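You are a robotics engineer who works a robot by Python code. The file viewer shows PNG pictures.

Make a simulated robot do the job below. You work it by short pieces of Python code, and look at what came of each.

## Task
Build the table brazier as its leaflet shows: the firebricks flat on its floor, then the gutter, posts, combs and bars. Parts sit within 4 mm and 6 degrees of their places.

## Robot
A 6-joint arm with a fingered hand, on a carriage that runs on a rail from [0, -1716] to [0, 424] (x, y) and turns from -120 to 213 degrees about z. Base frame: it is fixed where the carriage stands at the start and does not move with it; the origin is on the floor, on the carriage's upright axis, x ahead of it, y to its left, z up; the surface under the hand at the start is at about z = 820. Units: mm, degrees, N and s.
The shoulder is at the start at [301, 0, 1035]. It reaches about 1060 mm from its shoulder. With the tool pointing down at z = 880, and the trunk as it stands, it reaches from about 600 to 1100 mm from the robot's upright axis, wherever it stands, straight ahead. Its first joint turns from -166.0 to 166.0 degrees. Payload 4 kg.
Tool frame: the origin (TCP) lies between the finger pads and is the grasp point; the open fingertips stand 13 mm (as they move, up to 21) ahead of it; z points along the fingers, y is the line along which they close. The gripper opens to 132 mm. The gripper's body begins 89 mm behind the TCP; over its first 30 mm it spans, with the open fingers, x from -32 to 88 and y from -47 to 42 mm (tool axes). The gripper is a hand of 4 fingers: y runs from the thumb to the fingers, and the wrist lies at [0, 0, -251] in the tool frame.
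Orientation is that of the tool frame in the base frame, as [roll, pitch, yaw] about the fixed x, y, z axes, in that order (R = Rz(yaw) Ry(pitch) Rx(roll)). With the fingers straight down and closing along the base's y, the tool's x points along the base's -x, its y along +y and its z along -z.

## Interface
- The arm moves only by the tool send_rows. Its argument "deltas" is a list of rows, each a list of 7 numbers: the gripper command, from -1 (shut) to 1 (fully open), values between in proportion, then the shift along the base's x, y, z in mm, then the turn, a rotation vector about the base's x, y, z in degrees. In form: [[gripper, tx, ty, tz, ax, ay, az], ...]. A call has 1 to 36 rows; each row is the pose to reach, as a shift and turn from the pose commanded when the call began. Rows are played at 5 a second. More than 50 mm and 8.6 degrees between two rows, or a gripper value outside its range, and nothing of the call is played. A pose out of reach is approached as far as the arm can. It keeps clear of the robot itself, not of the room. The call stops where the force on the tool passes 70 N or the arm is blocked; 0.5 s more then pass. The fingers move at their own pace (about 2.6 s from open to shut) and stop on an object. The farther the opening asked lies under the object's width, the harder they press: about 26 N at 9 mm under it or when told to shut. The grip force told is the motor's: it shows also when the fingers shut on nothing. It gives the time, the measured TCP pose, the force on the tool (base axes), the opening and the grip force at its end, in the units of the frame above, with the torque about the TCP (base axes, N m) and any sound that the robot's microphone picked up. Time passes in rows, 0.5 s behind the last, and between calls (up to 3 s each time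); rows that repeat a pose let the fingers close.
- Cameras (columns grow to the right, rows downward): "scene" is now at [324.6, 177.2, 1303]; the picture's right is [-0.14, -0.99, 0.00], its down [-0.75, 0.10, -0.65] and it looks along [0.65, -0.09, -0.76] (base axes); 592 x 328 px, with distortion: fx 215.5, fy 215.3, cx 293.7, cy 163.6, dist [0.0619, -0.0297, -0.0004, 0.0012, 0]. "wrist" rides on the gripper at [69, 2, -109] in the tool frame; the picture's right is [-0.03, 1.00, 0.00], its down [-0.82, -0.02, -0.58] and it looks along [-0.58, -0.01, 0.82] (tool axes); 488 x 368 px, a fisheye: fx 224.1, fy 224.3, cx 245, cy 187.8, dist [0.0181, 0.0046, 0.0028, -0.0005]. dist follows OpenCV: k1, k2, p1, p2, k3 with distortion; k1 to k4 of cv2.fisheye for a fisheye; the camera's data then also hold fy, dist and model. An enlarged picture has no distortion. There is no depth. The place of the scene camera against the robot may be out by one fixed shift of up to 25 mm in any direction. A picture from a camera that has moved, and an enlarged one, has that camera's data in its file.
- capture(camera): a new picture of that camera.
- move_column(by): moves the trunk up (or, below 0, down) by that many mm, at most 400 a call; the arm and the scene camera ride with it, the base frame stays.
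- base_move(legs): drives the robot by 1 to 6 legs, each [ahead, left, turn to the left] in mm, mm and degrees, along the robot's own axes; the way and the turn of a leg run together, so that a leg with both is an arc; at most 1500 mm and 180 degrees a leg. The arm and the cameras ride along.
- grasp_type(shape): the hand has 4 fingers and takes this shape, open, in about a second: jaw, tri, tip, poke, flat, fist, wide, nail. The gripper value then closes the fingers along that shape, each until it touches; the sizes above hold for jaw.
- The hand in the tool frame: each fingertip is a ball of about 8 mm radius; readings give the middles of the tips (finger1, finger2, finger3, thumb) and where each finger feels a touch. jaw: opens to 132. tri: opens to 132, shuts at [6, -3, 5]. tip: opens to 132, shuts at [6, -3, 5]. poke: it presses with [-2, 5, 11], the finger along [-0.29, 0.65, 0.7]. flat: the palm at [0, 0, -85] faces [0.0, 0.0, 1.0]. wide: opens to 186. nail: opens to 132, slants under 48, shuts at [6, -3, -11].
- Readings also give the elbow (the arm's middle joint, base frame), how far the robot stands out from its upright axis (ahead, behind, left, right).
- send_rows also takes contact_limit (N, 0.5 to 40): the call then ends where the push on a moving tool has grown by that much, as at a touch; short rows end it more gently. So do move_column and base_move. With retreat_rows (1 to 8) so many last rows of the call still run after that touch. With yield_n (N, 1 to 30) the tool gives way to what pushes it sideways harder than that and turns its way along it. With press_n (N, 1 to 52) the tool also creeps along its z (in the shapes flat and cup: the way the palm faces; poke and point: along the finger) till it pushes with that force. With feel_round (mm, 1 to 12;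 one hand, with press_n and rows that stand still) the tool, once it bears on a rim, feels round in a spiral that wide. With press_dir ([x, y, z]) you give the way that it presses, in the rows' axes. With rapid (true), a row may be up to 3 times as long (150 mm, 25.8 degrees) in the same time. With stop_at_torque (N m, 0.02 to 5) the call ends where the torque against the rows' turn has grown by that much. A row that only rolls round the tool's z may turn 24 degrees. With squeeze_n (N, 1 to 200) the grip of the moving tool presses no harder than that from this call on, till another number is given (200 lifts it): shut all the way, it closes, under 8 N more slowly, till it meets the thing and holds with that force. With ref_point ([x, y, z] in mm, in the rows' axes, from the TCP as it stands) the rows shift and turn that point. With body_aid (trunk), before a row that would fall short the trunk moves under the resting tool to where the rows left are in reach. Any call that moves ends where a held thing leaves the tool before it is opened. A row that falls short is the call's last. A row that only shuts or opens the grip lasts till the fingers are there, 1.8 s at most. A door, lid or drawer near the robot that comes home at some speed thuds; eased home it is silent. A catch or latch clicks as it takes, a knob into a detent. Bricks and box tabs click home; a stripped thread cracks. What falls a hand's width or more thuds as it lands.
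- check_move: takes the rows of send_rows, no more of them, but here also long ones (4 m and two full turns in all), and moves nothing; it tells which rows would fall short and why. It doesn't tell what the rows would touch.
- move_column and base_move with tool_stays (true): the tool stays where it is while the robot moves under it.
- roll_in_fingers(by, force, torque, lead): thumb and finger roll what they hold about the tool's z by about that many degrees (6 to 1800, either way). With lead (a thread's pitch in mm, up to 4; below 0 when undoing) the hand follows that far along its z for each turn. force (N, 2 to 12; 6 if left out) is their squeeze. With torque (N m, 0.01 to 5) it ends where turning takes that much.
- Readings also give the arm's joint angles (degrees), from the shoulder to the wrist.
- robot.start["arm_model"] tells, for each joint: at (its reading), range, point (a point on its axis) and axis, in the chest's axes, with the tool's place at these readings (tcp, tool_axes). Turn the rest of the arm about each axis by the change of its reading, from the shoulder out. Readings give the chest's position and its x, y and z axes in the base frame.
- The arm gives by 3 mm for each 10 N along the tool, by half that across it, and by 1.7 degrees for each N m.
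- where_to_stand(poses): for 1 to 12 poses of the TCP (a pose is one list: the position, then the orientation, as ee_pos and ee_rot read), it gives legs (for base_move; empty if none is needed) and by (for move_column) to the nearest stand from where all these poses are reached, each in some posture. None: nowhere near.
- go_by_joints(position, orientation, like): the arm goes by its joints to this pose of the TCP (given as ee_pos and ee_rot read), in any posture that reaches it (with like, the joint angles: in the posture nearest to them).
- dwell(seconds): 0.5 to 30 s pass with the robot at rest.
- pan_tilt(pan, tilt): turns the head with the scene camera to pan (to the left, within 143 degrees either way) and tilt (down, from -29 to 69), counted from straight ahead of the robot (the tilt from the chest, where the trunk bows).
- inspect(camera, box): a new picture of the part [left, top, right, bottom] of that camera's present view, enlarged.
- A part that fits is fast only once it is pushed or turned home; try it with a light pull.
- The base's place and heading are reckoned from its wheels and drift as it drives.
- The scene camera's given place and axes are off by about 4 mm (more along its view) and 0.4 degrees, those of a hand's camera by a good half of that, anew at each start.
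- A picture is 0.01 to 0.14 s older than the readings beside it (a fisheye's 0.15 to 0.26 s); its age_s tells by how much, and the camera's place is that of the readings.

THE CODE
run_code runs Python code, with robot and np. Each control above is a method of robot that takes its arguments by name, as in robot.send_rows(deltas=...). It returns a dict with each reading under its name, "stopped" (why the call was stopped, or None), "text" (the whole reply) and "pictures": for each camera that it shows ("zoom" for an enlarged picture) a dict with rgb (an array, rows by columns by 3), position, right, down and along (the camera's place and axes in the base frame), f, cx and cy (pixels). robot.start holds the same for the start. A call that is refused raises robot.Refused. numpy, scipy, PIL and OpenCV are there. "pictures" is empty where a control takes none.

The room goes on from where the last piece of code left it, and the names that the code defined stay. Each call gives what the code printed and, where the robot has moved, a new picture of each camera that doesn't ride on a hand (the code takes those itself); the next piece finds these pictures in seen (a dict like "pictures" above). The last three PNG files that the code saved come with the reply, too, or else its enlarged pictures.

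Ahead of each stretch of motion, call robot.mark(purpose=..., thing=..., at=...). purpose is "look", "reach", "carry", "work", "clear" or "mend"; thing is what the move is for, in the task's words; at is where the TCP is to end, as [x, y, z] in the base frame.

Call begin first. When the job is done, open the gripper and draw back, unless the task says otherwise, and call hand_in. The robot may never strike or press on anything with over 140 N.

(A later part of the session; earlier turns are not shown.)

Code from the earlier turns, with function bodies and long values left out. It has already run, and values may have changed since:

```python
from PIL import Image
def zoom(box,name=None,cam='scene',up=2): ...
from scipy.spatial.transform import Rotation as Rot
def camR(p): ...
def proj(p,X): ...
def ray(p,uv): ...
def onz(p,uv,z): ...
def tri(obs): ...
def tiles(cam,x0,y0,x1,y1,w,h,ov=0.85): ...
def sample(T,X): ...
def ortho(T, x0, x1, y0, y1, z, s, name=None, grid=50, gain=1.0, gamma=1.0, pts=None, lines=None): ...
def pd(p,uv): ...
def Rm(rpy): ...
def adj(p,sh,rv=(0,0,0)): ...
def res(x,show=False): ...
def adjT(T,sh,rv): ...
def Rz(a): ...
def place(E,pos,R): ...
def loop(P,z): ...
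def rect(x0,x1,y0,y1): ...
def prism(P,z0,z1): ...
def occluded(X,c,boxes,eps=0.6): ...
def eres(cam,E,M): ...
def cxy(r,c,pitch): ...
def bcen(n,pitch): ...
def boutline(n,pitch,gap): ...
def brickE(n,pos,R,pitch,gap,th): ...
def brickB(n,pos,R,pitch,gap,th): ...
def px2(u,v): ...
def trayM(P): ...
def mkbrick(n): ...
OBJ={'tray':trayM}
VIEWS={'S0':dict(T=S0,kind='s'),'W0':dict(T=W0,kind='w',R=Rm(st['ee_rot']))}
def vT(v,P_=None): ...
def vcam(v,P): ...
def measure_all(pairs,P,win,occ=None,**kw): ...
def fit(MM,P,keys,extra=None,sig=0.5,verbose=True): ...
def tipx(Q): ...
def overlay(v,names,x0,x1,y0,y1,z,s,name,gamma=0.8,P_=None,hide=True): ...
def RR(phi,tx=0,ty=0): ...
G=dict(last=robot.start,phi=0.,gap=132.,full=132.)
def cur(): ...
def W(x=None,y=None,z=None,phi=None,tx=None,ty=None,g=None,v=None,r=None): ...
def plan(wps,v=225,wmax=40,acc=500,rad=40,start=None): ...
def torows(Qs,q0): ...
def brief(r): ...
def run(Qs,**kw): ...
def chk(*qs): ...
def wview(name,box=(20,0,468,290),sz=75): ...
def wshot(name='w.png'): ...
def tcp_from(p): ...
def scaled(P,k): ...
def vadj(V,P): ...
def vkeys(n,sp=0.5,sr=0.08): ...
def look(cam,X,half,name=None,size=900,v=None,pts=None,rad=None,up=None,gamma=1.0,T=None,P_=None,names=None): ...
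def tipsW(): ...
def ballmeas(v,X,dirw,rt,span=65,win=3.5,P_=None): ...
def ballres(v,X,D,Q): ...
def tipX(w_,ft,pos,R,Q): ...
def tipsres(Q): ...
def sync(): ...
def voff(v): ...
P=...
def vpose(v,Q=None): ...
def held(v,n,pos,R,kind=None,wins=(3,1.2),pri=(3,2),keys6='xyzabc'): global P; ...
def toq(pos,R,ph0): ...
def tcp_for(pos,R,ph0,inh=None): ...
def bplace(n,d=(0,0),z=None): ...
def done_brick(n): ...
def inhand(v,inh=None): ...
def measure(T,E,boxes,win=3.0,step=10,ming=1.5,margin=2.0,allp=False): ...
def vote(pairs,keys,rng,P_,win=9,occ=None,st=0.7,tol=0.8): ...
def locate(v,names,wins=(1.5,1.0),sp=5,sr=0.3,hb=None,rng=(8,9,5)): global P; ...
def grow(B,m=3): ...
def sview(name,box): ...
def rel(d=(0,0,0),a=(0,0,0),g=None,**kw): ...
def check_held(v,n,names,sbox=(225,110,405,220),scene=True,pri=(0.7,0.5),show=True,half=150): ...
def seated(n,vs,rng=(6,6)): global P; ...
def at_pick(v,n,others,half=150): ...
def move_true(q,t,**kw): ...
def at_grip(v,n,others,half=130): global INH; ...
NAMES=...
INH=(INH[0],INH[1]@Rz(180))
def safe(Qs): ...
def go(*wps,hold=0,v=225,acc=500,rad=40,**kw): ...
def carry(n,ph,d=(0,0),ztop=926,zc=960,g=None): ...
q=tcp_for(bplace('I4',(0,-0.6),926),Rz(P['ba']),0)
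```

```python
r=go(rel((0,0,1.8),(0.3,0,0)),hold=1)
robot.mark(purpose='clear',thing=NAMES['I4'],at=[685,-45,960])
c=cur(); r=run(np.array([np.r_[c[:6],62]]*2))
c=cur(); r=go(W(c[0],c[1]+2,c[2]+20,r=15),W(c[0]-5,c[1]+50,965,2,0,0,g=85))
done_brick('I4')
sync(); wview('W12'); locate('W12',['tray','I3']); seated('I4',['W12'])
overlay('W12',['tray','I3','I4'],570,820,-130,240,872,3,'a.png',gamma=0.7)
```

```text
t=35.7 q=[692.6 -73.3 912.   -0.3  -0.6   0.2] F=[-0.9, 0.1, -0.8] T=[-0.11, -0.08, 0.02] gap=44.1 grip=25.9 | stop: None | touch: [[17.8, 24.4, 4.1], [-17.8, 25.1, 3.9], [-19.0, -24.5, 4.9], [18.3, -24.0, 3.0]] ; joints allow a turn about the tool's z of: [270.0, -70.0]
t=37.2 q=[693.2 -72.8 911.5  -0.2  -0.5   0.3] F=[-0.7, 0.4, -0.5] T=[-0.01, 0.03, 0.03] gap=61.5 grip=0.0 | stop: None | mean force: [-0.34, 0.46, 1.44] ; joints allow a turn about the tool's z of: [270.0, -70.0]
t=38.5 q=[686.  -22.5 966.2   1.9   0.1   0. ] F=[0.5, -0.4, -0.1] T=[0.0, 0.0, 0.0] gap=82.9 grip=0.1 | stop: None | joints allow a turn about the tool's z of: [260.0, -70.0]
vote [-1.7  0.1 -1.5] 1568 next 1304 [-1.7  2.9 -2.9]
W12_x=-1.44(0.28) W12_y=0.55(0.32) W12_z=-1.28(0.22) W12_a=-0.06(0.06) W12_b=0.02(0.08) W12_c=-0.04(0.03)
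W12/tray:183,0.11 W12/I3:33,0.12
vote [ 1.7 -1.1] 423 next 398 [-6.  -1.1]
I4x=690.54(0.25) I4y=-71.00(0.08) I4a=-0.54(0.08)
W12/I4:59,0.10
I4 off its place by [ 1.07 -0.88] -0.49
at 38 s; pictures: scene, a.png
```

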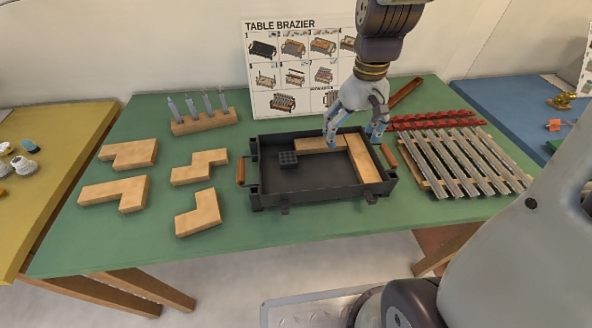

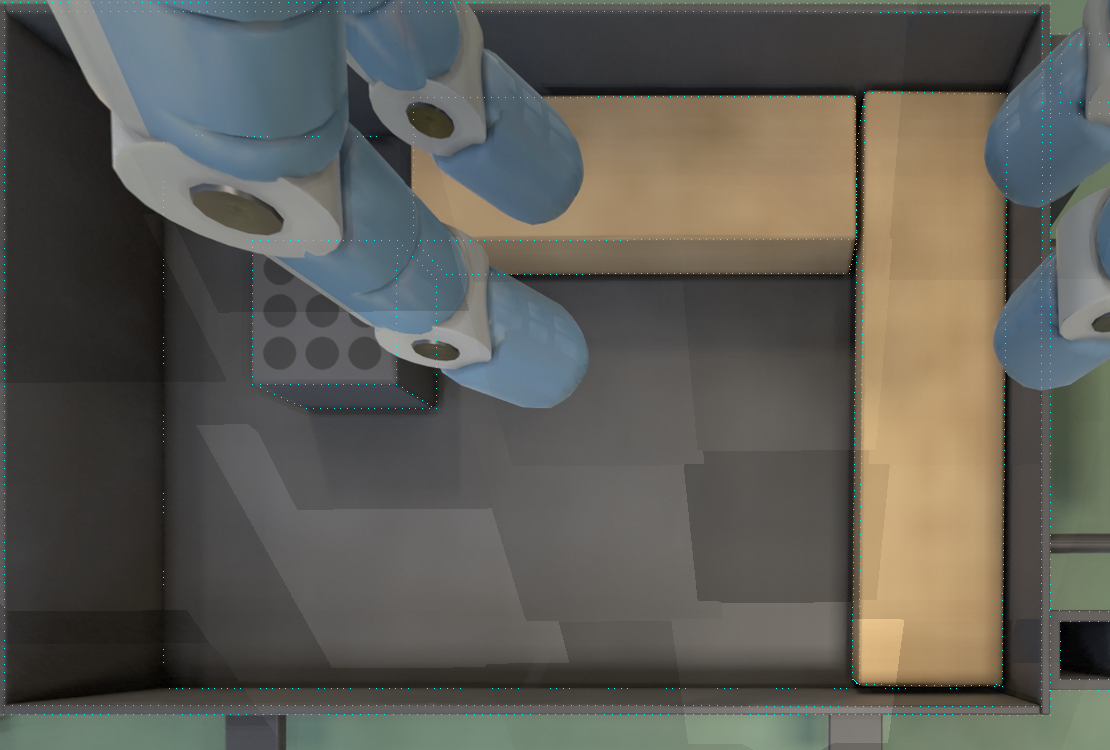

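```python
GP={'V':(14.7,-8.3)}
def grasp_q(n,ph,z=840.6):
    c=Rz(P[n+'a'])@np.r_[GP[n],0]; return np.array([P[n+'x']+c[0],P[n+'y']+c[1],z,ph,0,0])
gq=grasp_q('V',P['Va']+180); print(gq)
robot.mark(purpose='reach',thing=NAMES['V'],at=[round(a) for a in gq[:3]])
r=go(W(610,300,955,13,0,0,g=116,r=60),W(gq[0],gq[1],875,gq[3],0,0,g=118)); print(r['fingertips'])
q=at_pick('W13','V',['S','L','tray'])
```

```text
[586.3  359.49 840.6   15.09   0.     0.  ]
t=41.2 q=[588.1  359.2  873.9   15.    -0.07  -0.12] F=[0.0, 0.0, -0.3] T=[-0.02, -0.02, -0.03] gap=114.8 grip=0.1 | stop: None | joints allow a turn about the tool's z of: [220.0, -120.0]
[[18.0, 66.4, 5.0], [-18.3, 66.6, 5.7], [-18.2, -66.3, 5.2], [18.9, -67.6, 4.5]]
vote [-1.  -2.7  4.8] 882 next 670 [ 1.1 -2.   2.7]
W13_x=-1.13(0.25) W13_y=-2.21(0.32) W13_z=4.23(0.26) W13_a=-0.13(0.07) W13_b=-0.10(0.09) W13_c=-0.01(0.07)
W13/V:54,0.05 W13/S:12,0.03 W13/tray:37,0.11
true [587.9  356.17 878.12  15.06   0.01  -0.15] read [588.85 358.64 873.81  15.06   0.14  -0.05]
at 41 s; pictures: scene, a.png
```

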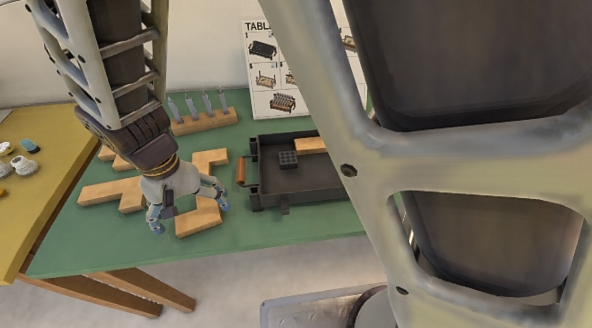

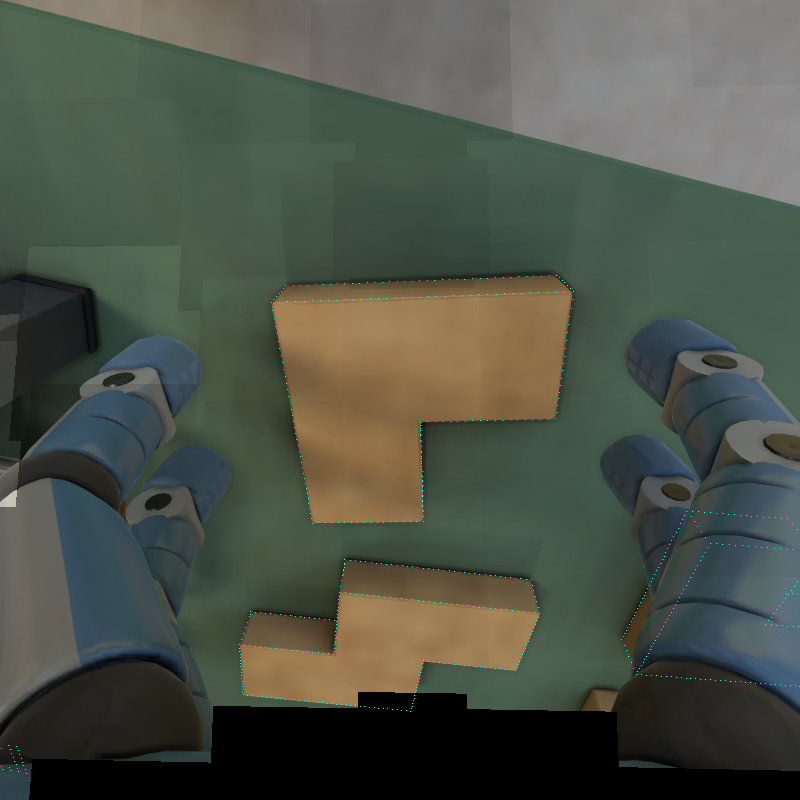

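```python
print([ (round(t['age_s'],3)) for t in VIEWS['W13']['T'][::5]],[t['position'] for t in VIEWS['W13']['T'][::9]])
q=at_pick('W13b','V',['S','L','tray'])
print([ (round(t['age_s'],3)) for t in VIEWS['W13b']['T'][::5]],[t['position'] for t in VIEWS['W13b']['T'][::9]])
r=robot.capture(camera='scene'); print(r['text'], r.keys())
Image.new('RGB',(8,8)).save('a.png')
```

```text
[0.236, 0.236, 0.236, 0.236, 0.236, 0.236, 0.236] [array([521. , 342.3, 982.7]), array([521. , 342.3, 982.7]), array([521. , 342.3, 982.7]), array([521. , 342.3, 982.7])]
vote [-1.  -2.7  4.8] 884 next 667 [ 1.1 -2.   2.7]
W13b_x=-1.13(0.25) W13b_y=-2.21(0.32) W13b_z=4.23(0.26) W13b_a=-0.13(0.07) W13b_b=-0.10(0.09) W13b_c=-0.01(0.07)
W13b/V:54,0.05 W13b/S:12,0.03 W13b/tray:37,0.10
true [587.9  356.17 878.12  15.06   0.01  -0.15] read [588.85 358.64 873.81  15.06   0.14  -0.05]
[0.236, 0.236, 0.236, 0.236, 0.236, 0.236, 0.236] [array([521. , 342.3, 982.7]), array([521. , 342.3, 982.7]), array([521. , 342.3, 982.7]), array([521. , 342.3, 982.7])]
taken dict_keys(['stopped', 'text', 'taken', 'pictures'])
at 41 s; pictures: a.png
```

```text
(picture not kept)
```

```python
r=robot.dwell(seconds=0.5); G['last']=r; brief(r)
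q=at_pick('W13c','V',['S','L','tray'])
print([ (round(t['age_s'],3)) for t in VIEWS['W13c']['T'][::5]])
Image.new('RGB',(8,8)).save('a.png')
```

```text
t=41.7 q=[588.1  358.9  874.1   15.1    0.03  -0.1 ] F=[0.2, -0.2, -0.2] T=[-0.04, 0.02, 0.03] gap=114.8 grip=0.0 | stop: None | mean force: [0.07, 0.27, 0.36]
vote [-2.4  0.8  0.6] 919 next 735 [-0.3  0.1 -1.5]
W13c_x=-2.45(0.21) W13c_y=0.05(0.35) W13c_z=-0.05(0.26) W13c_a=0.09(0.07) W13c_b=-0.18(0.08) W13c_c=0.08(0.08)
W13c/V:54,0.06 W13c/S:29,0.02 W13c/tray:27,0.09
true [586.79 358.74 874.2   15.15   0.33  -0.21] read [588.91 358.42 874.01  15.07   0.24  -0.03]
[0.214, 0.214, 0.214, 0.214, 0.214, 0.214, 0.214]
at 42 s; pictures: scene, a.png
```

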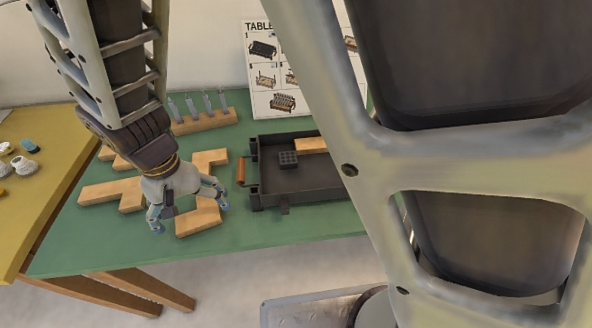

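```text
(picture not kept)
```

```python
q[0]+=1.0
gq=grasp_q('V',P['Va']+180,840.8)
r=go(move_true(q,gq),v=100)
c=cur(); r=run(np.array([np.r_[c[:6],85]]*3)); print(r['fingertips'])
at_grip('W14','V',['S','L','tray'])
```

```text
t=42.6 q=[587.4  360.1  840.2   15.1   -0.39  -0.1 ] F=[-0.6, 0.3, 0.3] T=[0.01, 0.01, 0.01] gap=114.8 grip=0.0 | stop: None | joints allow a turn about the tool's z of: [220.0, -120.0]
t=44.1 q=[587.4  360.   840.2   15.1   -0.39  -0.1 ] F=[0.2, 0.9, -0.2] T=[0.03, 0.02, -0.01] gap=91.4 grip=22.0 | stop: None | mean force: [-0.32, 0.25, -0.1] ; touch: [[17.6, 48.0, 5.8], [-18.0, 48.0, 6.2], [-17.8, -49.2, 5.3], [17.5, -49.8, 3.9]] ; joints allow a turn about the tool's z of: [220.0, -120.0]
[[18.3, 53.0, 5.7], [-17.9, 52.8, 5.6], [-18.7, -55.1, 4.5], [17.6, -55.6, 5.7]]
vote [-8. -9. -5.] 0 next 0 [-8.  -9.  -1.5]
W14_x=0.00(5.00) W14_y=0.00(5.00) W14_z=0.00(5.00) W14_a=-0.00(0.30) W14_b=0.00(0.30) W14_c=0.00(0.30)

hx=0.84(0.26) hy=0.41(0.31) hz=0.62(0.48) ha=-0.72(0.49) hb=0.58(0.33) hc=-0.28(0.29)
W14/h:62,0.14
tcp [586.99 360.78 840.58  15.18  -0.39   0.02] brick [603.49 355.71 839.73] in hand [-14.59  -9.2    0.89]
at 44 s; pictures: scene, a.png
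```

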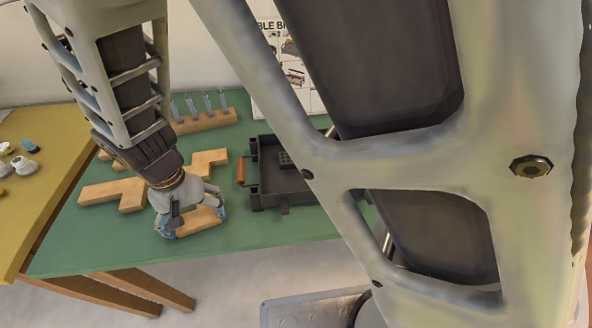

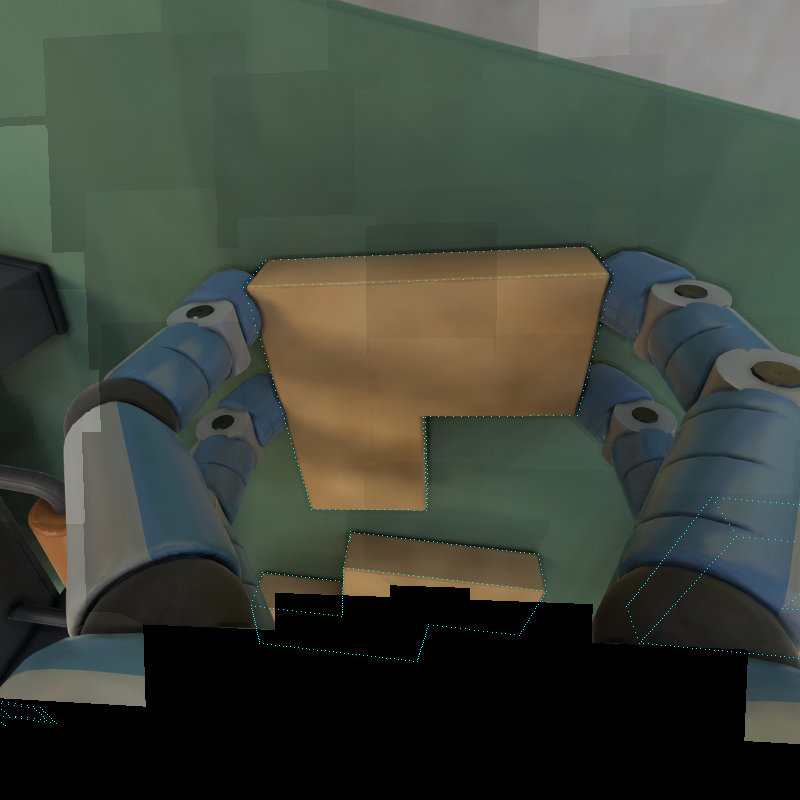

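```python
def carry(n,ph,d=(0,0),ztop=926,zc=960,g=None,dz=17):
    q=tcp_for(bplace(n,d,ztop),Rz(P['ba']),ph); c=cur(); print(q); assert abs(q[3]-ph)<10
    robot.mark(purpose='carry',thing=NAMES[n],at=[round(q[0]),round(q[1]),round(q[2]-dz)])
    u=q[:2]-c[:2]; u/=np.linalg.norm(u)
    r=go(W(c[0],c[1],c[2]+25,v=90,r=12,g=g),W(*(c[:2]+u*20),zc,c[3]+(q[3]-c[3])*0.15,r=50),W(*(q[:2]-u*8),zc-8,*q[3:],r=20),W(*q,v=90),hold=2)
    OBJ.pop(n,None); OBJ.pop('h',None); print(r['fingertips']); return r
p_,R_=vpose('W14'); INH=(INH[0],R_.T@Rz(P['Va']-0.28))
r=carry('V',-180,d=(0.8,0.8),g=82)
hp,hR=check_held('W15','V',['tray','I3','I4'])
```

```text
[ 763.44  154.84  926.86 -179.68    0.37   -0.11]
t=50.2 q=[ 762.4  154.   927.3 -179.9    0.2   -0.3] F=[-0.5, -0.1, -2.9] T=[-0.05, -0.02, 0.01] gap=91.5 grip=25.8 | stop: None | mean force: [-0.66, -0.02, -3.53] ; touch: [[18.1, 48.1, 6.6], [-18.8, 48.1, 6.7], [-18.0, -50.5, 4.8], [18.0, -50.3, 3.3]] ; joints allow a turn about the tool's z of: [60.0, -280.0]
[[18.1, 52.3, 6.3], [-18.2, 51.8, 5.4], [-18.7, -55.1, 4.5], [17.6, -55.6, 5.7]]
vote [0.4 2.2 0.6] 780 next 775 [-0.3 -0.6 -1.5]
W15_x=1.32(0.47) W15_y=3.91(1.13) W15_z=1.32(1.23) W15_a=-0.14(0.18) W15_b=0.15(0.22) W15_c=-0.06(0.07)
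W15/tray:76,0.20 W15/I3:8,0.86 W15/I4:19,0.64
hx=-0.09(0.19) hy=-0.23(0.24) hz=-0.50(0.35) ha=0.51(0.35) hb=-0.58(0.28) hc=-0.02(0.22)
W15/h:61,0.08
wrist: [749.16 166.91 926.84] [ 0.09 -0.58 -0.34]
vote [ 0.1  0.1 -0.6] 2037 next 1831 [-2.   0.8  1.5]
SW15_x=0.31(0.25) SW15_y=0.07(0.43) SW15_z=-0.17(0.34) SW15_a=-0.02(0.04) SW15_b=0.03(0.03) SW15_c=0.04(0.03)
SW15/tray:207,0.18 SW15/I3:51,0.23 SW15/I4:50,0.29
hx=-1.15(0.63) hy=-2.26(0.10) hz=-0.99(0.59) ha=-0.05(0.24) hb=-0.05(0.19) hc=0.38(0.16)
SW15/h:95,0.12
scene: [748.   164.65 925.85] [ 0.05 -0.63  0.04]
place [748.   163.16 872.  ]
at 50 s; pictures: scene, a.png
```

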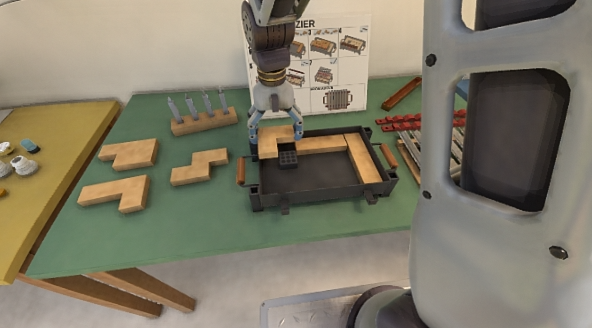

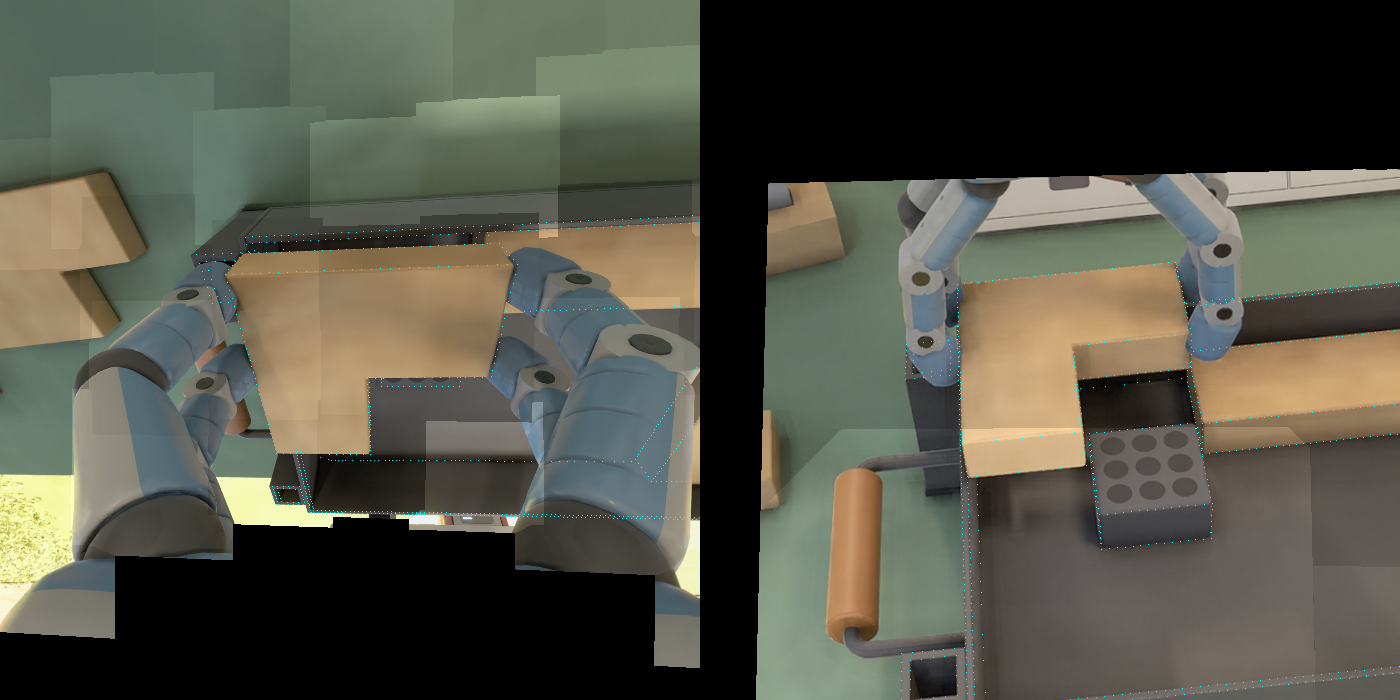

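```python
def relocate(v,names,init,hb=None,wins=(2,1.2,0.8)):
    global P
    k=vkeys(v,5,0.3); occ=[n for n in OBJ if n!='h']; b0=VIEWS[v].get('boxes',[])
    for a,b in zip(k,list(init)+[0,0,0]): P[a]=b
    if hb: VIEWS[v]['boxes']=b0+hb
    for win in wins:
        M=measure_all([(v,n) for n in names],P,win,occ=occ); P=fit(M,P,k,verbose=win==wins[-1])
    VIEWS[v]['boxes']=b0; return M
M15=relocate('W15',['tray','I3','I4','S'],(1.3,1.0,0),hb=grow(brickB('V',hp,hR,50,2.2,20)))
hp,hR=held('W15','V',*inhand('W15'),pri=(0.7,0.5)); print(hp,Rot.from_matrix(hR).as_rotvec(degrees=True))
hp,hR=held(['W15','SW15'],'V',hp,hR,pri=(2,1)); print(hp,Rot.from_matrix(hR).as_rotvec(degrees=True))
_=look('wrist',hp+[-20,-50,-10],170,'a.png',v='W15',T=VIEWS['W15']['T'],names=['h','tray','I3','I4','S'],size=1000,gamma=0.7)
```

```text
W15_x=1.33(0.31) W15_y=0.84(0.46) W15_z=0.07(0.21) W15_a=0.10(0.06) W15_b=0.30(0.11) W15_c=-0.12(0.03)
W15/tray:74,0.22 W15/I3:9,0.55 W15/I4:22,0.23 W15/S:75,0.09
hx=-0.10(0.18) hy=-0.20(0.24) hz=-0.47(0.34) ha=0.53(0.34) hb=-0.61(0.27) hc=-0.00(0.22)
W15/h:64,0.08
[748.87 164.4  925.9 ] [ 0.36 -0.46 -0.38]
hx=-0.36(0.08) hy=0.21(0.09) hz=-0.46(0.10) ha=-0.21(0.20) hb=-0.17(0.15) hc=0.34(0.12)
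W15/h:62,0.20 SW15/h:95,0.13
[748.51 164.61 925.44] [ 0.15 -0.63 -0.04]
at 50 s; pictures: a.png
```

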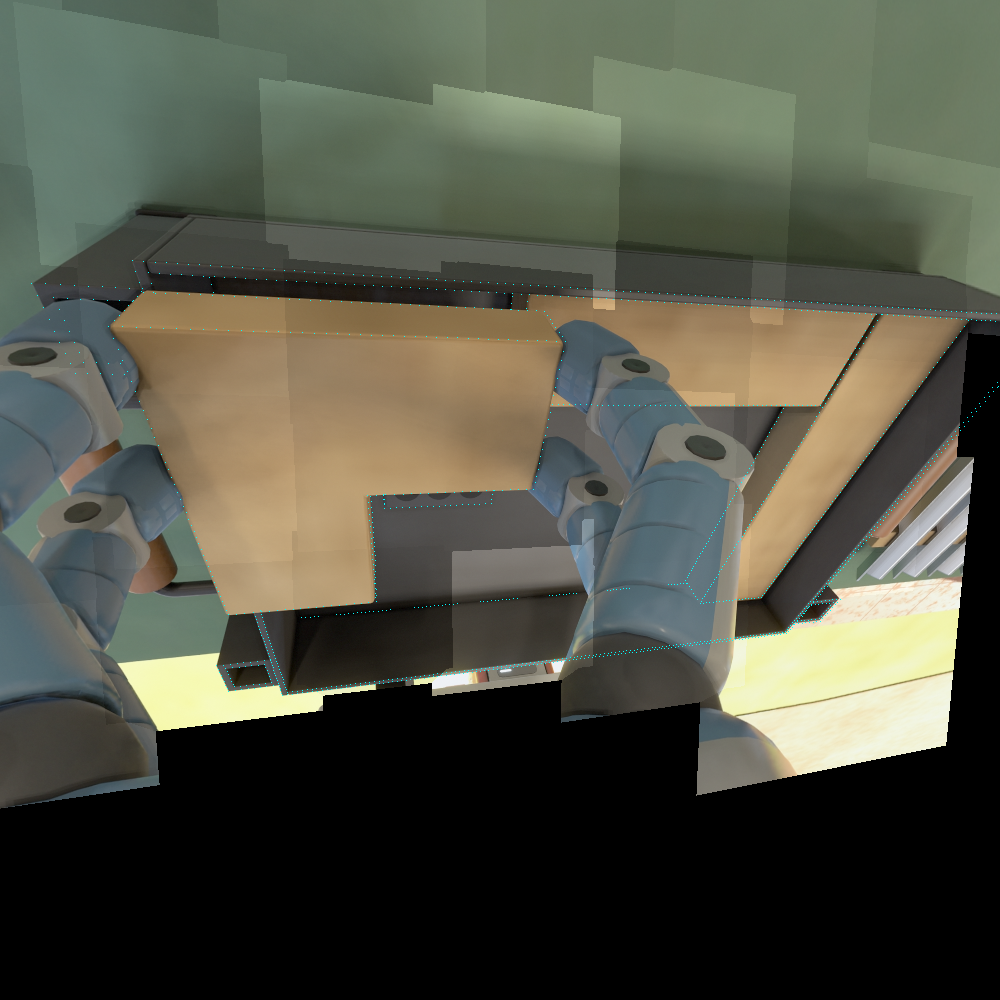

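```python
r=go(rel((0.3,-0.7,-4),r=2),rel((0.3,-0.7,-14)),v=40,contact_limit=3,hold=2)
def scene_held(v,n,hp,hR,names,sbox=(225,110,405,220),half=110):
    T=sview(v,sbox); locate(v,names,hb=grow(brickB(n,hp,hR,50,2.2,20),12),rng=(1,1,1),sp=0.5,sr=0.05)
    hp2,hR2=held(v,n,hp,hR,pri=(1.2,0.5),wins=(4,2,1)); print('scene:',hp2,Rot.from_matrix(hR2).as_rotvec(degrees=True),'place',bplace(n))
    look('scene',hp+[0,0,-10],half,'a.png',v=v,T=T,names=['h']+names,size=700,gamma=0.7); return hp2,hR2
dz=cur()[2]-927.3
hp,hR=scene_held('S16','V',hp+[0.3,-0.7,dz],hR,['tray','I3','I4'])
```

```text
t=51.4 q=[ 763.7  151.5  912.1 -179.9    0.3   -0.3] F=[0.3, 0.0, -0.3] T=[0.03, -0.05, 0.01] gap=91.1 grip=25.8 | stop: None | mean force: [0.11, 0.28, -2.14] ; touch: [[17.8, 47.8, 6.4], [-18.5, 47.8, 6.6], [-18.0, -49.9, 5.3], [17.6, -49.9, 4.7]] ; joints allow a turn about the tool's z of: [60.0, -280.0]
Traceback (most recent call last):
  File "code40", line 8, in <module>
    hp,hR=scene_held('S16','V',hp+[0.3,-0.7,dz],hR,['tray','I3','I4'])
          ~~~~~~~~~~^^^^^^^^^^^^^^^^^^^^^^^^^^^^^^^^^^^^^^^^^^^^^^^^^^
  File "code40", line 4, in scene_held
    T=sview(v,sbox); locate(v,names,hb=grow(brickB(n,hp,hR,50,2.2,20),12),rng=(1,1,1),sp=0.5,sr=0.05)
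                     ~~~~~~^^^^^^^^^^^^^^^^^^^^^^^^^^^^^^^^^^^^^^^^^^^^^^^^^^^^^^^^^^^^^^^^^^^^^^^^^^
  File "code23", line 57, in locate
    P=vote([(v,n) for n in names],k[:3],rng,P,occ=occ)
  File "code23", line 47, in vote
    print('vote',b,round(sc.max()),'next',round(sc[far].max()),grid[far][np.argmax(sc[far])])
                                                ~~~~~~~~~~~^^
ValueError: zero-size array to reduction operation maximum which has no identity
at 51 s; pictures: scene, 812_zoom.png, 813_zoom.png, 814_zoom.png
```

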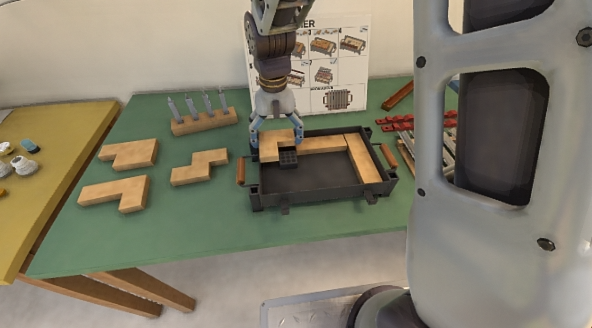

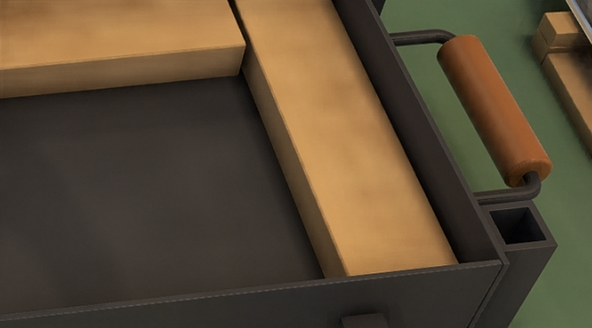

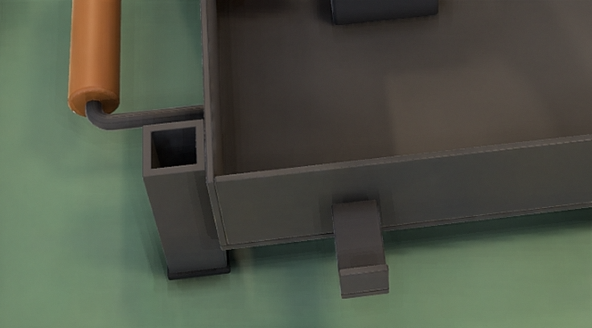

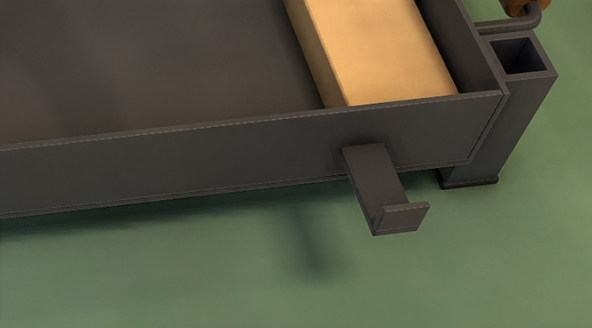

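```python
def scene_held(v,n,hp,hR,names,sbox=(225,110,405,220),half=110):
    global P
    T=sview(v,sbox); k=vkeys(v,0.5,0.05); VIEWS[v]['boxes']=grow(brickB(n,hp,hR,50,2.2,20),12)
    M=measure_all([(v,a) for a in names],P,1.2,occ=[a for a in OBJ if a!='h']); P=fit(M,P,k,verbose=False); VIEWS[v]['boxes']=[]
    hp2,hR2=held(v,n,hp,hR,pri=(1.2,0.5),wins=(4,2,1)); print('scene:',hp2,Rot.from_matrix(hR2).as_rotvec(degrees=True),'place',bplace(n))
    look('scene',hp+[0,0,-10],half,'a.png',v=v,T=T,names=['h']+names,size=700,gamma=0.7); return hp2,hR2
hp,hR=scene_held('S16','V',hp+[1,-2,dz],hR,['tray','I3','I4'])
sync(); wview('W16'); M16=relocate('W16',['tray','I3','I4','S'],(1.3,0.8,0),hb=grow(brickB('V',hp,hR,50,2.2,20)))
hp,hR=held(['W16','S16'],'V',hp,hR,pri=(2,1)); print(hp,Rot.from_matrix(hR).as_rotvec(degrees=True))
```

```text
hx=-0.25(0.62) hy=0.60(0.09) hz=0.25(0.60) ha=0.05(0.25) hb=-0.16(0.19) hc=0.10(0.15)
S16/h:92,0.13
scene: [749.26 163.21 910.49] [ 0.2  -0.79  0.07] place [748.   163.16 872.  ]
W16_x=1.61(0.27) W16_y=0.41(0.35) W16_z=-0.70(0.21) W16_a=0.07(0.04) W16_b=0.19(0.11) W16_c=-0.00(0.04)
W16/tray:51,0.17 W16/I3:9,0.38 W16/I4:20,0.08 W16/S:75,0.11
hx=-0.22(0.09) hy=-0.08(0.09) hz=0.15(0.10) ha=0.10(0.21) hb=-0.03(0.15) hc=0.16(0.12)
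W16/h:62,0.24 S16/h:91,0.19
[749.04 163.13 910.65] [ 0.3  -0.82  0.23]
at 51 s; pictures: a.png
```

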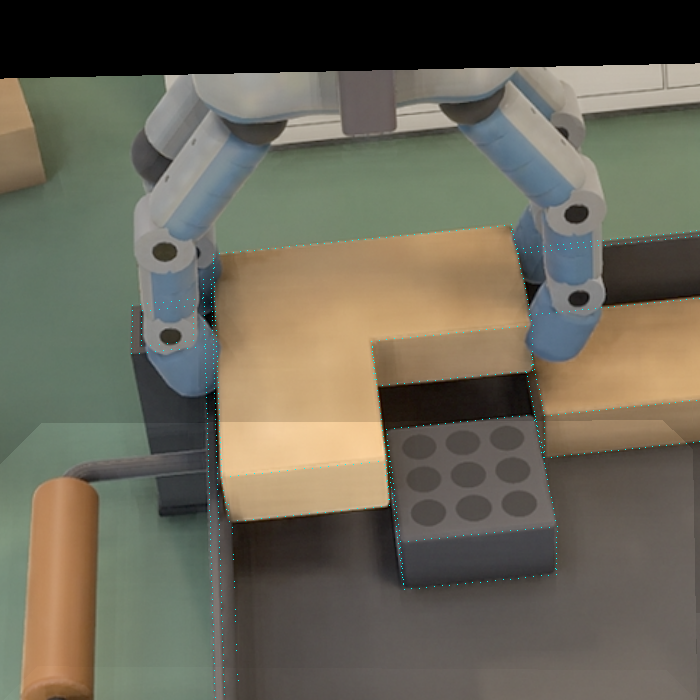

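```python
robot.mark(purpose='clear',thing=NAMES['V'],at=[755,185,960])
c=cur(); c[2]+=0.5; r=run(np.array([np.r_[c[:6],110]]*2))
c=cur(); r=go(W(c[0],c[1],c[2]+20,r=15),W(c[0]-5,c[1]+45,962,-172,0,0,g=95),hold=1)
done_brick('V')
T=sview('S17',(225,110,405,220)); seated('V',['S17'])
overlay('S17',['tray','I3','I4','V'],570,820,-130,240,872,3,'a.png',gamma=0.7)
```

```text
t=53.2 q=[ 763.8  151.5  911.6 -179.9    0.3   -0.3] F=[-0.2, 0.3, 0.5] T=[-0.02, 0.02, -0.02] gap=109.7 grip=0.0 | stop: None | joints allow a turn about the tool's z of: [60.0, -280.0]
t=54.6 q=[ 758.2   200.6   962.3  -171.8     0.01   -0.1 ] F=[-0.3, -0.8, 0.3] T=[-0.02, 0.02, -0.01] gap=94.1 grip=0.0 | stop: None | joints allow a turn about the tool's z of: [60.0, -270.0]
vote [ 1.  -1.1] 363 next 290 [-2.5 -1.8]
Vx=748.48(0.17) Vy=162.01(0.11) Va=-0.33(0.18)
S17/V:52,0.14
V off its place by [ 0.48 -1.15] -0.28
at 55 s; pictures: scene, a.png
```

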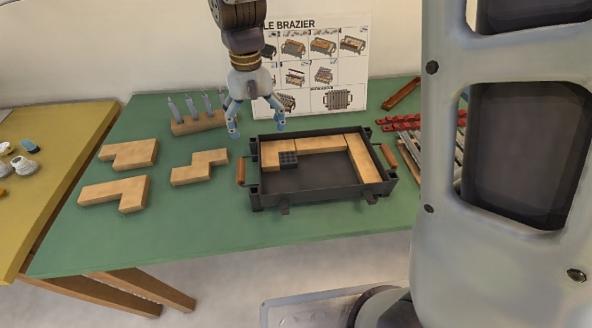

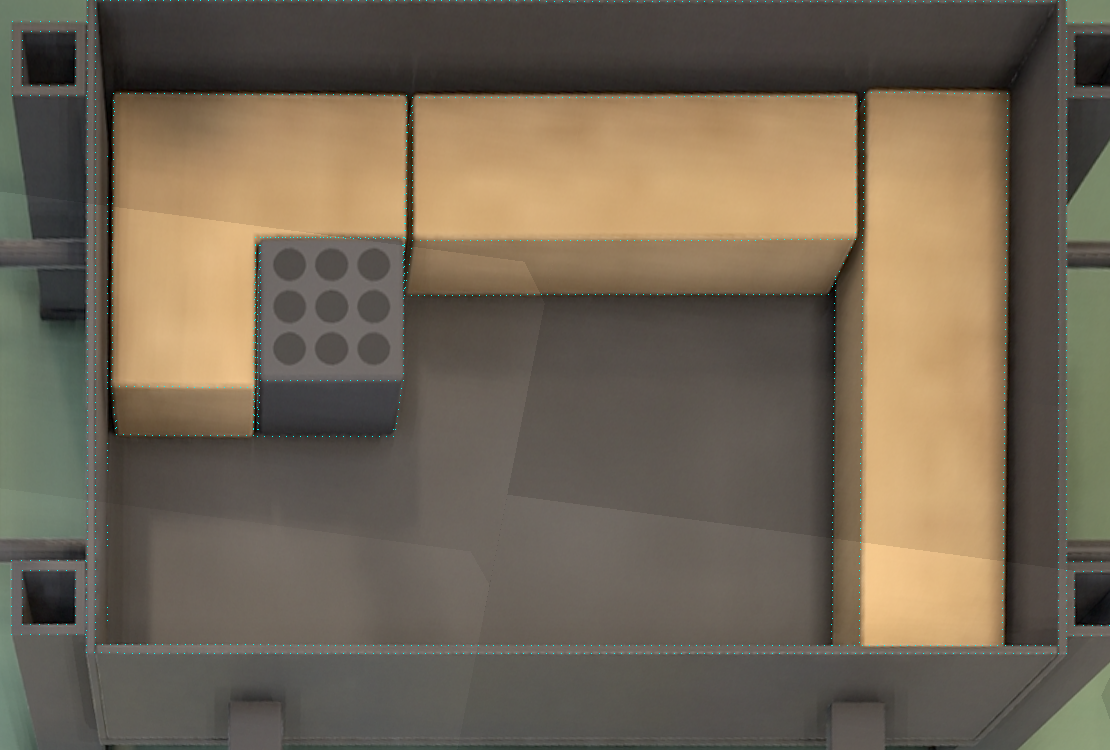

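```python
P['cwx']+=1.7
GP['L']=(-12.5,-19.5)
gq=grasp_q('L',P['La']+90); print(gq)
robot.mark(purpose='reach',thing=NAMES['L'],at=[round(a) for a in gq[:3]])
r=go(W(gq[0]+10,gq[1]-60,945,gq[3]-8,0,0,g=68,r=60),W(gq[0],gq[1],878,gq[3],0,0,g=66),hold=2); print(r['fingertips'])
q=at_pick('W18','L',['P','S'])
```

```text
[700.06 590.29 840.6  -81.86   0.     0.  ]
t=58.0 q=[700.4  589.1  879.2  -81.9   -0.18  -0.13] F=[0.1, -0.6, 0.1] T=[0.02, 0.0, 0.0] gap=66.1 grip=0.0 | stop: None | mean force: [0.1, -0.07, 0.48] ; joints allow a turn about the tool's z of: [120.0, -220.0]
[[18.9, 41.7, 4.7], [-18.3, 40.9, 5.6], [-18.5, -40.9, 5.0], [18.4, -41.4, 5.7]]
vote [ 0.4 -0.6 -0.8] 847 next 633 [0.4 0.1 2.7]
W18_x=0.26(0.38) W18_y=-0.31(0.36) W18_z=-0.21(0.38) W18_a=-0.03(0.11) W18_b=-0.01(0.13) W18_c=-0.06(0.06)
W18/L:45,0.08 W18/P:46,0.09 W18/S:12,0.10
true [699.5  588.72 879.32 -81.79  -0.15  -0.2 ] read [699.29 589.09 879.49 -81.73  -0.12  -0.19]
at 58 s; pictures: scene, a.png
```

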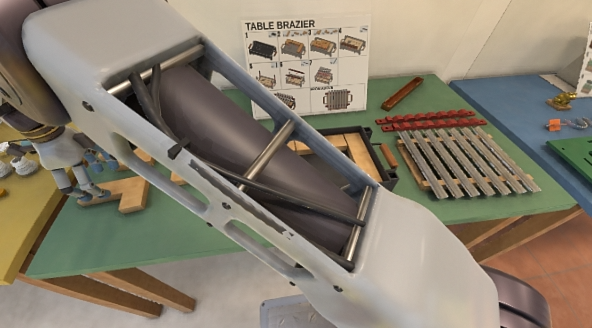

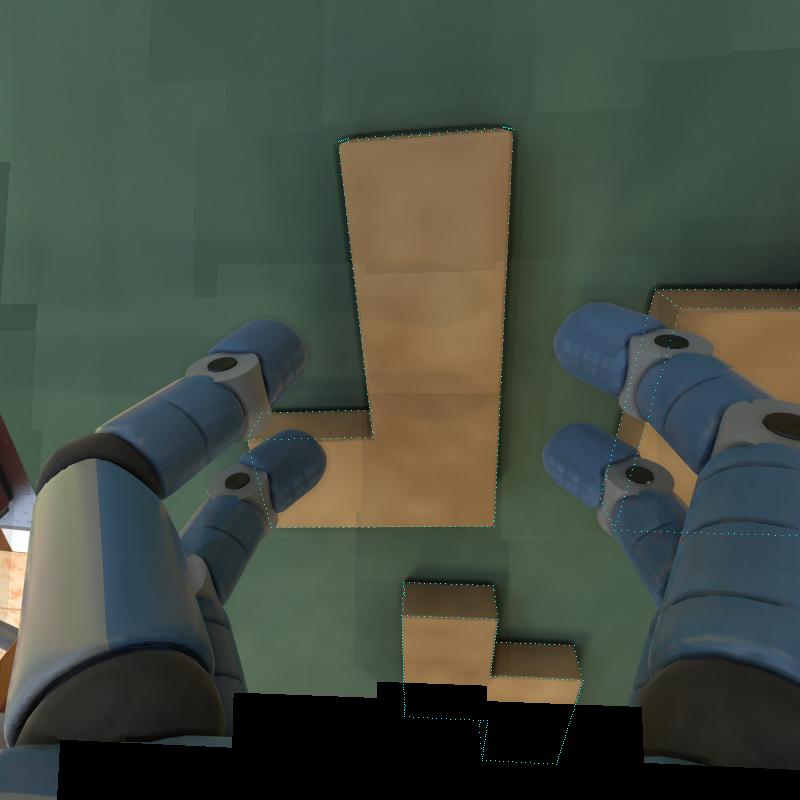

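```python
gq=grasp_q('L',P['La']+90,839.6)
r=go(move_true(q,gq),v=100)
c=cur(); r=run(np.array([np.r_[c[:6],34]]*3)); print(r['fingertips'])
def at_grip(v,n,half=130):
    global INH
    sync(); wview(v,box=(30,0,460,290)); vkeys(v); pos=[P[n+'x'],P[n+'y'],P['zt']+P['th']]
    hp,hR=held(v,n,pos,Rz(P[n+'a']),wins=(4,2,1),pri=(2,1),keys6='xyzc'); p,R=vpose(v); INH=(R.T@(hp-p),R.T@hR)
    print('tcp',toq(p,R,G['phi']),'brick',hp,'in hand',INH[0])
    look('wrist',hp,half,'a.png',v=v,T=VIEWS[v]['T'],names=['h'],size=700)
at_grip('W19','L')
```

```text
t=59.1 q=[699.2  588.7  839.4  -82.     0.04   0.41] F=[0.6, -0.2, 0.1] T=[0.01, 0.02, 0.03] gap=66.1 grip=0.0 | stop: None | joints allow a turn about the tool's z of: [120.0, -220.0]
t=61.2 q=[699.1  588.7  839.1  -81.7    0.04   0.41] F=[-0.3, 0.8, -0.2] T=[0.05, -0.01, 0.02] gap=43.3 grip=26.0 | stop: None | mean force: [0.7, 0.09, -0.1] ; touch: [[17.8, 24.3, 5.0], [-18.1, 23.6, 5.1], [-18.3, -23.4, 4.7], [17.9, -23.4, 4.0]] ; joints allow a turn about the tool's z of: [120.0, -220.0]
[[17.8, 29.6, 4.7], [-17.6, 29.1, 4.6], [-18.4, -27.7, 4.6], [18.0, -28.0, 4.7]]
hx=-0.28(0.15) hy=-1.32(0.15) hz=0.87(0.21) hc=0.22(0.13)
W19/h:48,0.02
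tcp [699.5  588.1  838.9  -81.78   0.04   0.25] brick [690.16 567.9  839.97] in hand [-18.66 -12.13  -1.04]
at 61 s; pictures: scene, a.png
```

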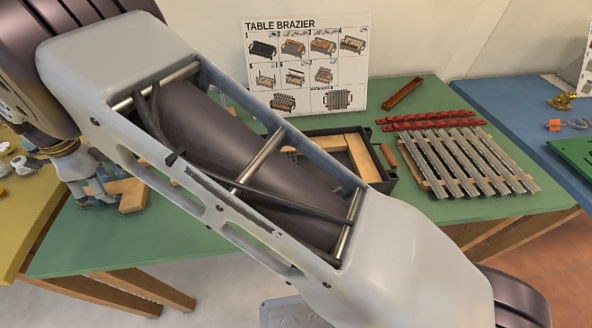

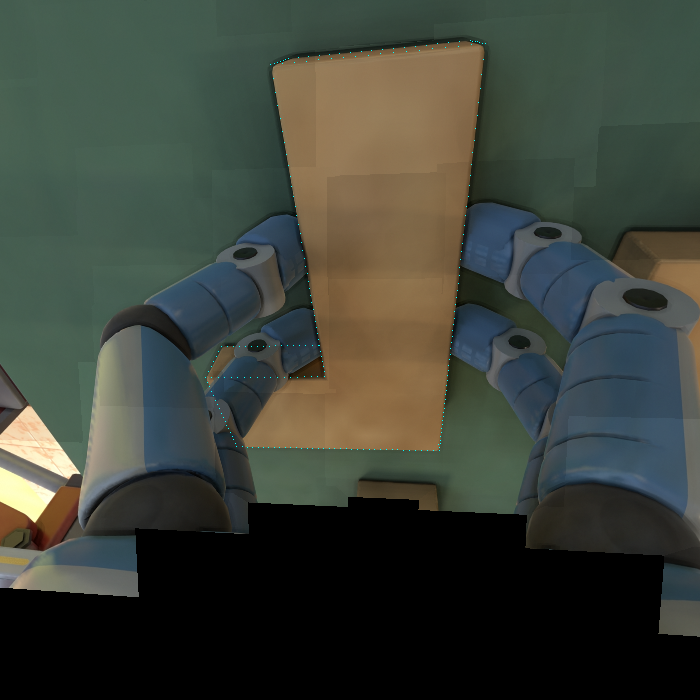

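```python
r=carry('L',90,d=(-0.7,0.7),g=34)
def check_held(v,n,names,sbox=(225,110,405,220),half=130,init=(0,0.7,0),scene=True):
    global P
    sync(); wview(v); vkeys(v); hp,hR=inhand(v)
    relocate(v,names,init,hb=grow(brickB(n,hp,hR,50,2.2,20)),wins=(2.5,1.5,0.8))
    hp,hR=held(v,n,*inhand(v),pri=(0.7,1.0)); print('wrist:',hp,Rot.from_matrix(hR).as_rotvec(degrees=True))
    vs=[v]
    if scene:
        s='S'+v; T=sview(s,sbox); k=vkeys(s,0.5,0.05); VIEWS[s]['boxes']=grow(brickB(n,hp,hR,50,2.2,20),12)
        M=measure_all([(s,a) for a in names],P,1.2,occ=[a for a in OBJ if a!='h']); P=fit(M,P,k,verbose=False); VIEWS[s]['boxes']=[]
        hp,hR=held([v,s],n,hp,hR,pri=(1.5,1),wins=(3,1.5,1)); print('both:',hp,Rot.from_matrix(hR).as_rotvec(degrees=True))
    ims=[np.array(look('wrist',hp+[0,0,-10],half,v=v,T=VIEWS[v]['T'],names=['h']+names,size=650,gamma=0.7)['I'])]
    if scene: ims.append(np.array(look('scene',hp+[0,0,-10],half,v=s,T=T,names=['h']+names,size=650,gamma=0.7)['I']))
    Image.fromarray(np.hstack(ims)).save('a.png'); print('place',bplace(n)); return hp,hR
hp,hR=check_held('W20','L',['tray','I3','I4','V','S'])
```

```text
[614.26 124.51 924.94  89.81  -0.08  -0.25]
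t=66.7 q=[617.4 125.1 924.6  89.5  -0.5  -0.3] F=[-0.6, 0.7, -4.1] T=[-0.14, 0.07, 0.01] gap=43.3 grip=25.8 | stop: None | mean force: [0.37, 0.18, -4.05] ; touch: [[18.1, 24.2, 5.3], [-17.9, 23.9, 4.5], [-17.5, -23.3, 5.2], [18.3, -24.0, 4.2]] ; joints allow a turn about the tool's z of: [330.0, -10.0]
[[17.8, 29.6, 4.7], [-17.6, 29.1, 4.6], [-18.4, -27.7, 4.6], [18.0, -28.0, 4.7]]
W20_x=-0.88(0.52) W20_y=2.76(0.79) W20_z=-0.15(0.44) W20_a=0.13(0.15) W20_b=0.08(0.17) W20_c=-0.07(0.14)
W20/tray:51,0.22 W20/I3:47,0.07 W20/I4:9,0.08 W20/V:16,0.08
hx=0.29(0.21) hy=-0.18(0.21) hz=0.36(0.59) ha=0.06(0.56) hb=0.03(0.98) hc=-0.13(0.17)
W20/h:34,0.15
wrist: [628.7  146.07 926.04] [-0.13  0.21 -0.61]
hx=-0.11(0.13) hy=-0.36(0.09) hz=-0.33(0.19) ha=-1.09(0.18) hb=0.13(0.20) hc=0.14(0.10)
W20/h:30,0.18 SW20/h:107,0.10
both: [628.59 145.7  925.71] [-1.23  0.34 -0.48]
place [627.15 142.43 872.  ]
at 67 s; pictures: scene, a.png
```

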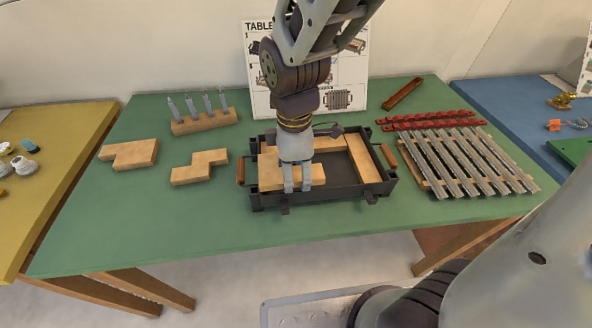

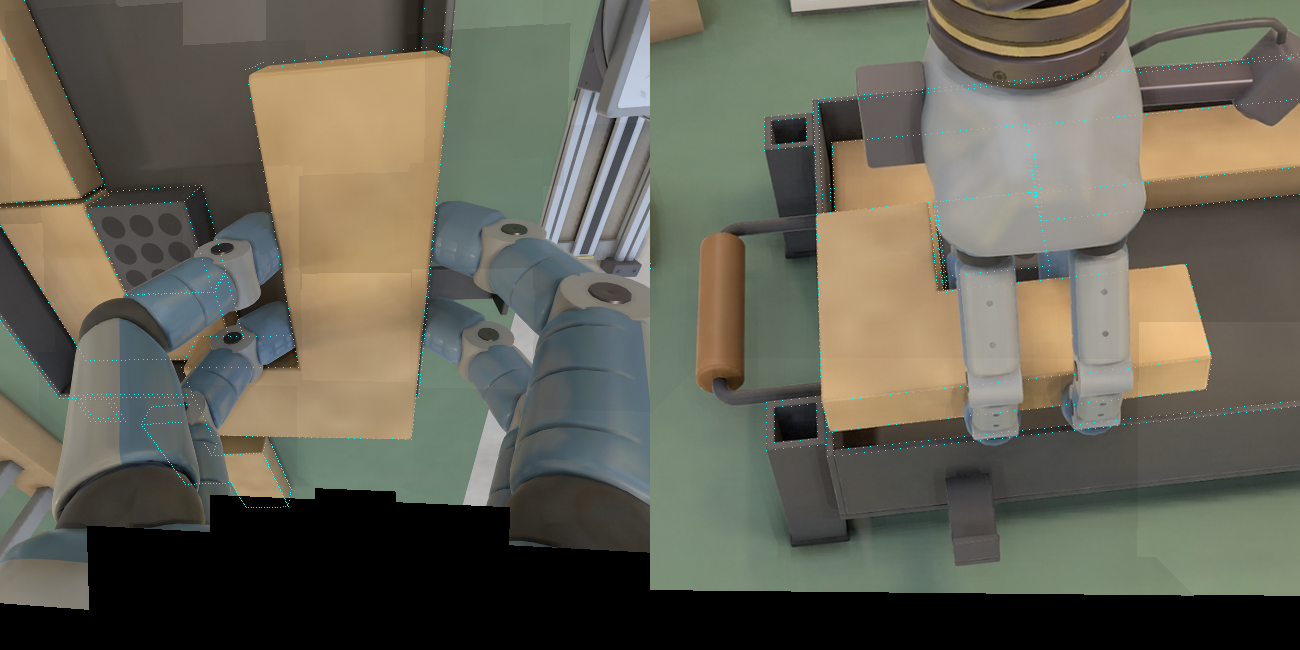

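```python
c0=cur()
r=go(rel((-2.0,-2.7,-3),(0.4,1.1,-0.2),r=2),rel((-2.0,-2.7,-13),(0.4,1.1,-0.2)),v=40,contact_limit=3,hold=2)
hp,hR=check_held('W21','L',['tray','I3','I4','V','S'],init=(-0.8,2,0))
```

```text
t=68.5 q=[614.8 123.6 913.6  89.7   0.9  -0.3] F=[-1.2, -0.7, -4.6] T=[-0.1, 0.08, -0.01] gap=43.3 grip=25.9 | stop: None | mean force: [-0.22, -0.07, -4.07] ; touch: [[18.2, 24.6, 5.1], [-18.4, 23.2, 5.0], [-18.1, -24.7, 4.8], [17.5, -24.2, 3.4]] ; joints allow a turn about the tool's z of: [330.0, -10.0]
W21_x=-0.09(0.52) W21_y=0.68(0.83) W21_z=0.17(0.61) W21_a=0.16(0.16) W21_b=0.18(0.20) W21_c=-0.18(0.16)
W21/tray:50,0.21 W21/I3:44,0.06 W21/V:16,0.10
hx=0.08(0.14) hy=0.12(0.18) hz=-0.34(0.30) ha=-0.80(0.30) hb=-0.42(0.60) hc=-0.04(0.13)
W21/h:50,0.10
wrist: [626.31 143.97 914.73] [ 0.41 -0.19 -0.26]
hx=0.10(0.10) hy=0.41(0.08) hz=-0.12(0.14) ha=-0.46(0.15) hb=0.96(0.20) hc=0.11(0.08)
W21/h:49,0.10 SW21/h:116,0.22
both: [626.41 144.38 914.61] [-0.05  0.76 -0.16]
place [627.15 142.43 872.  ]
at 69 s; pictures: scene, a.png
```

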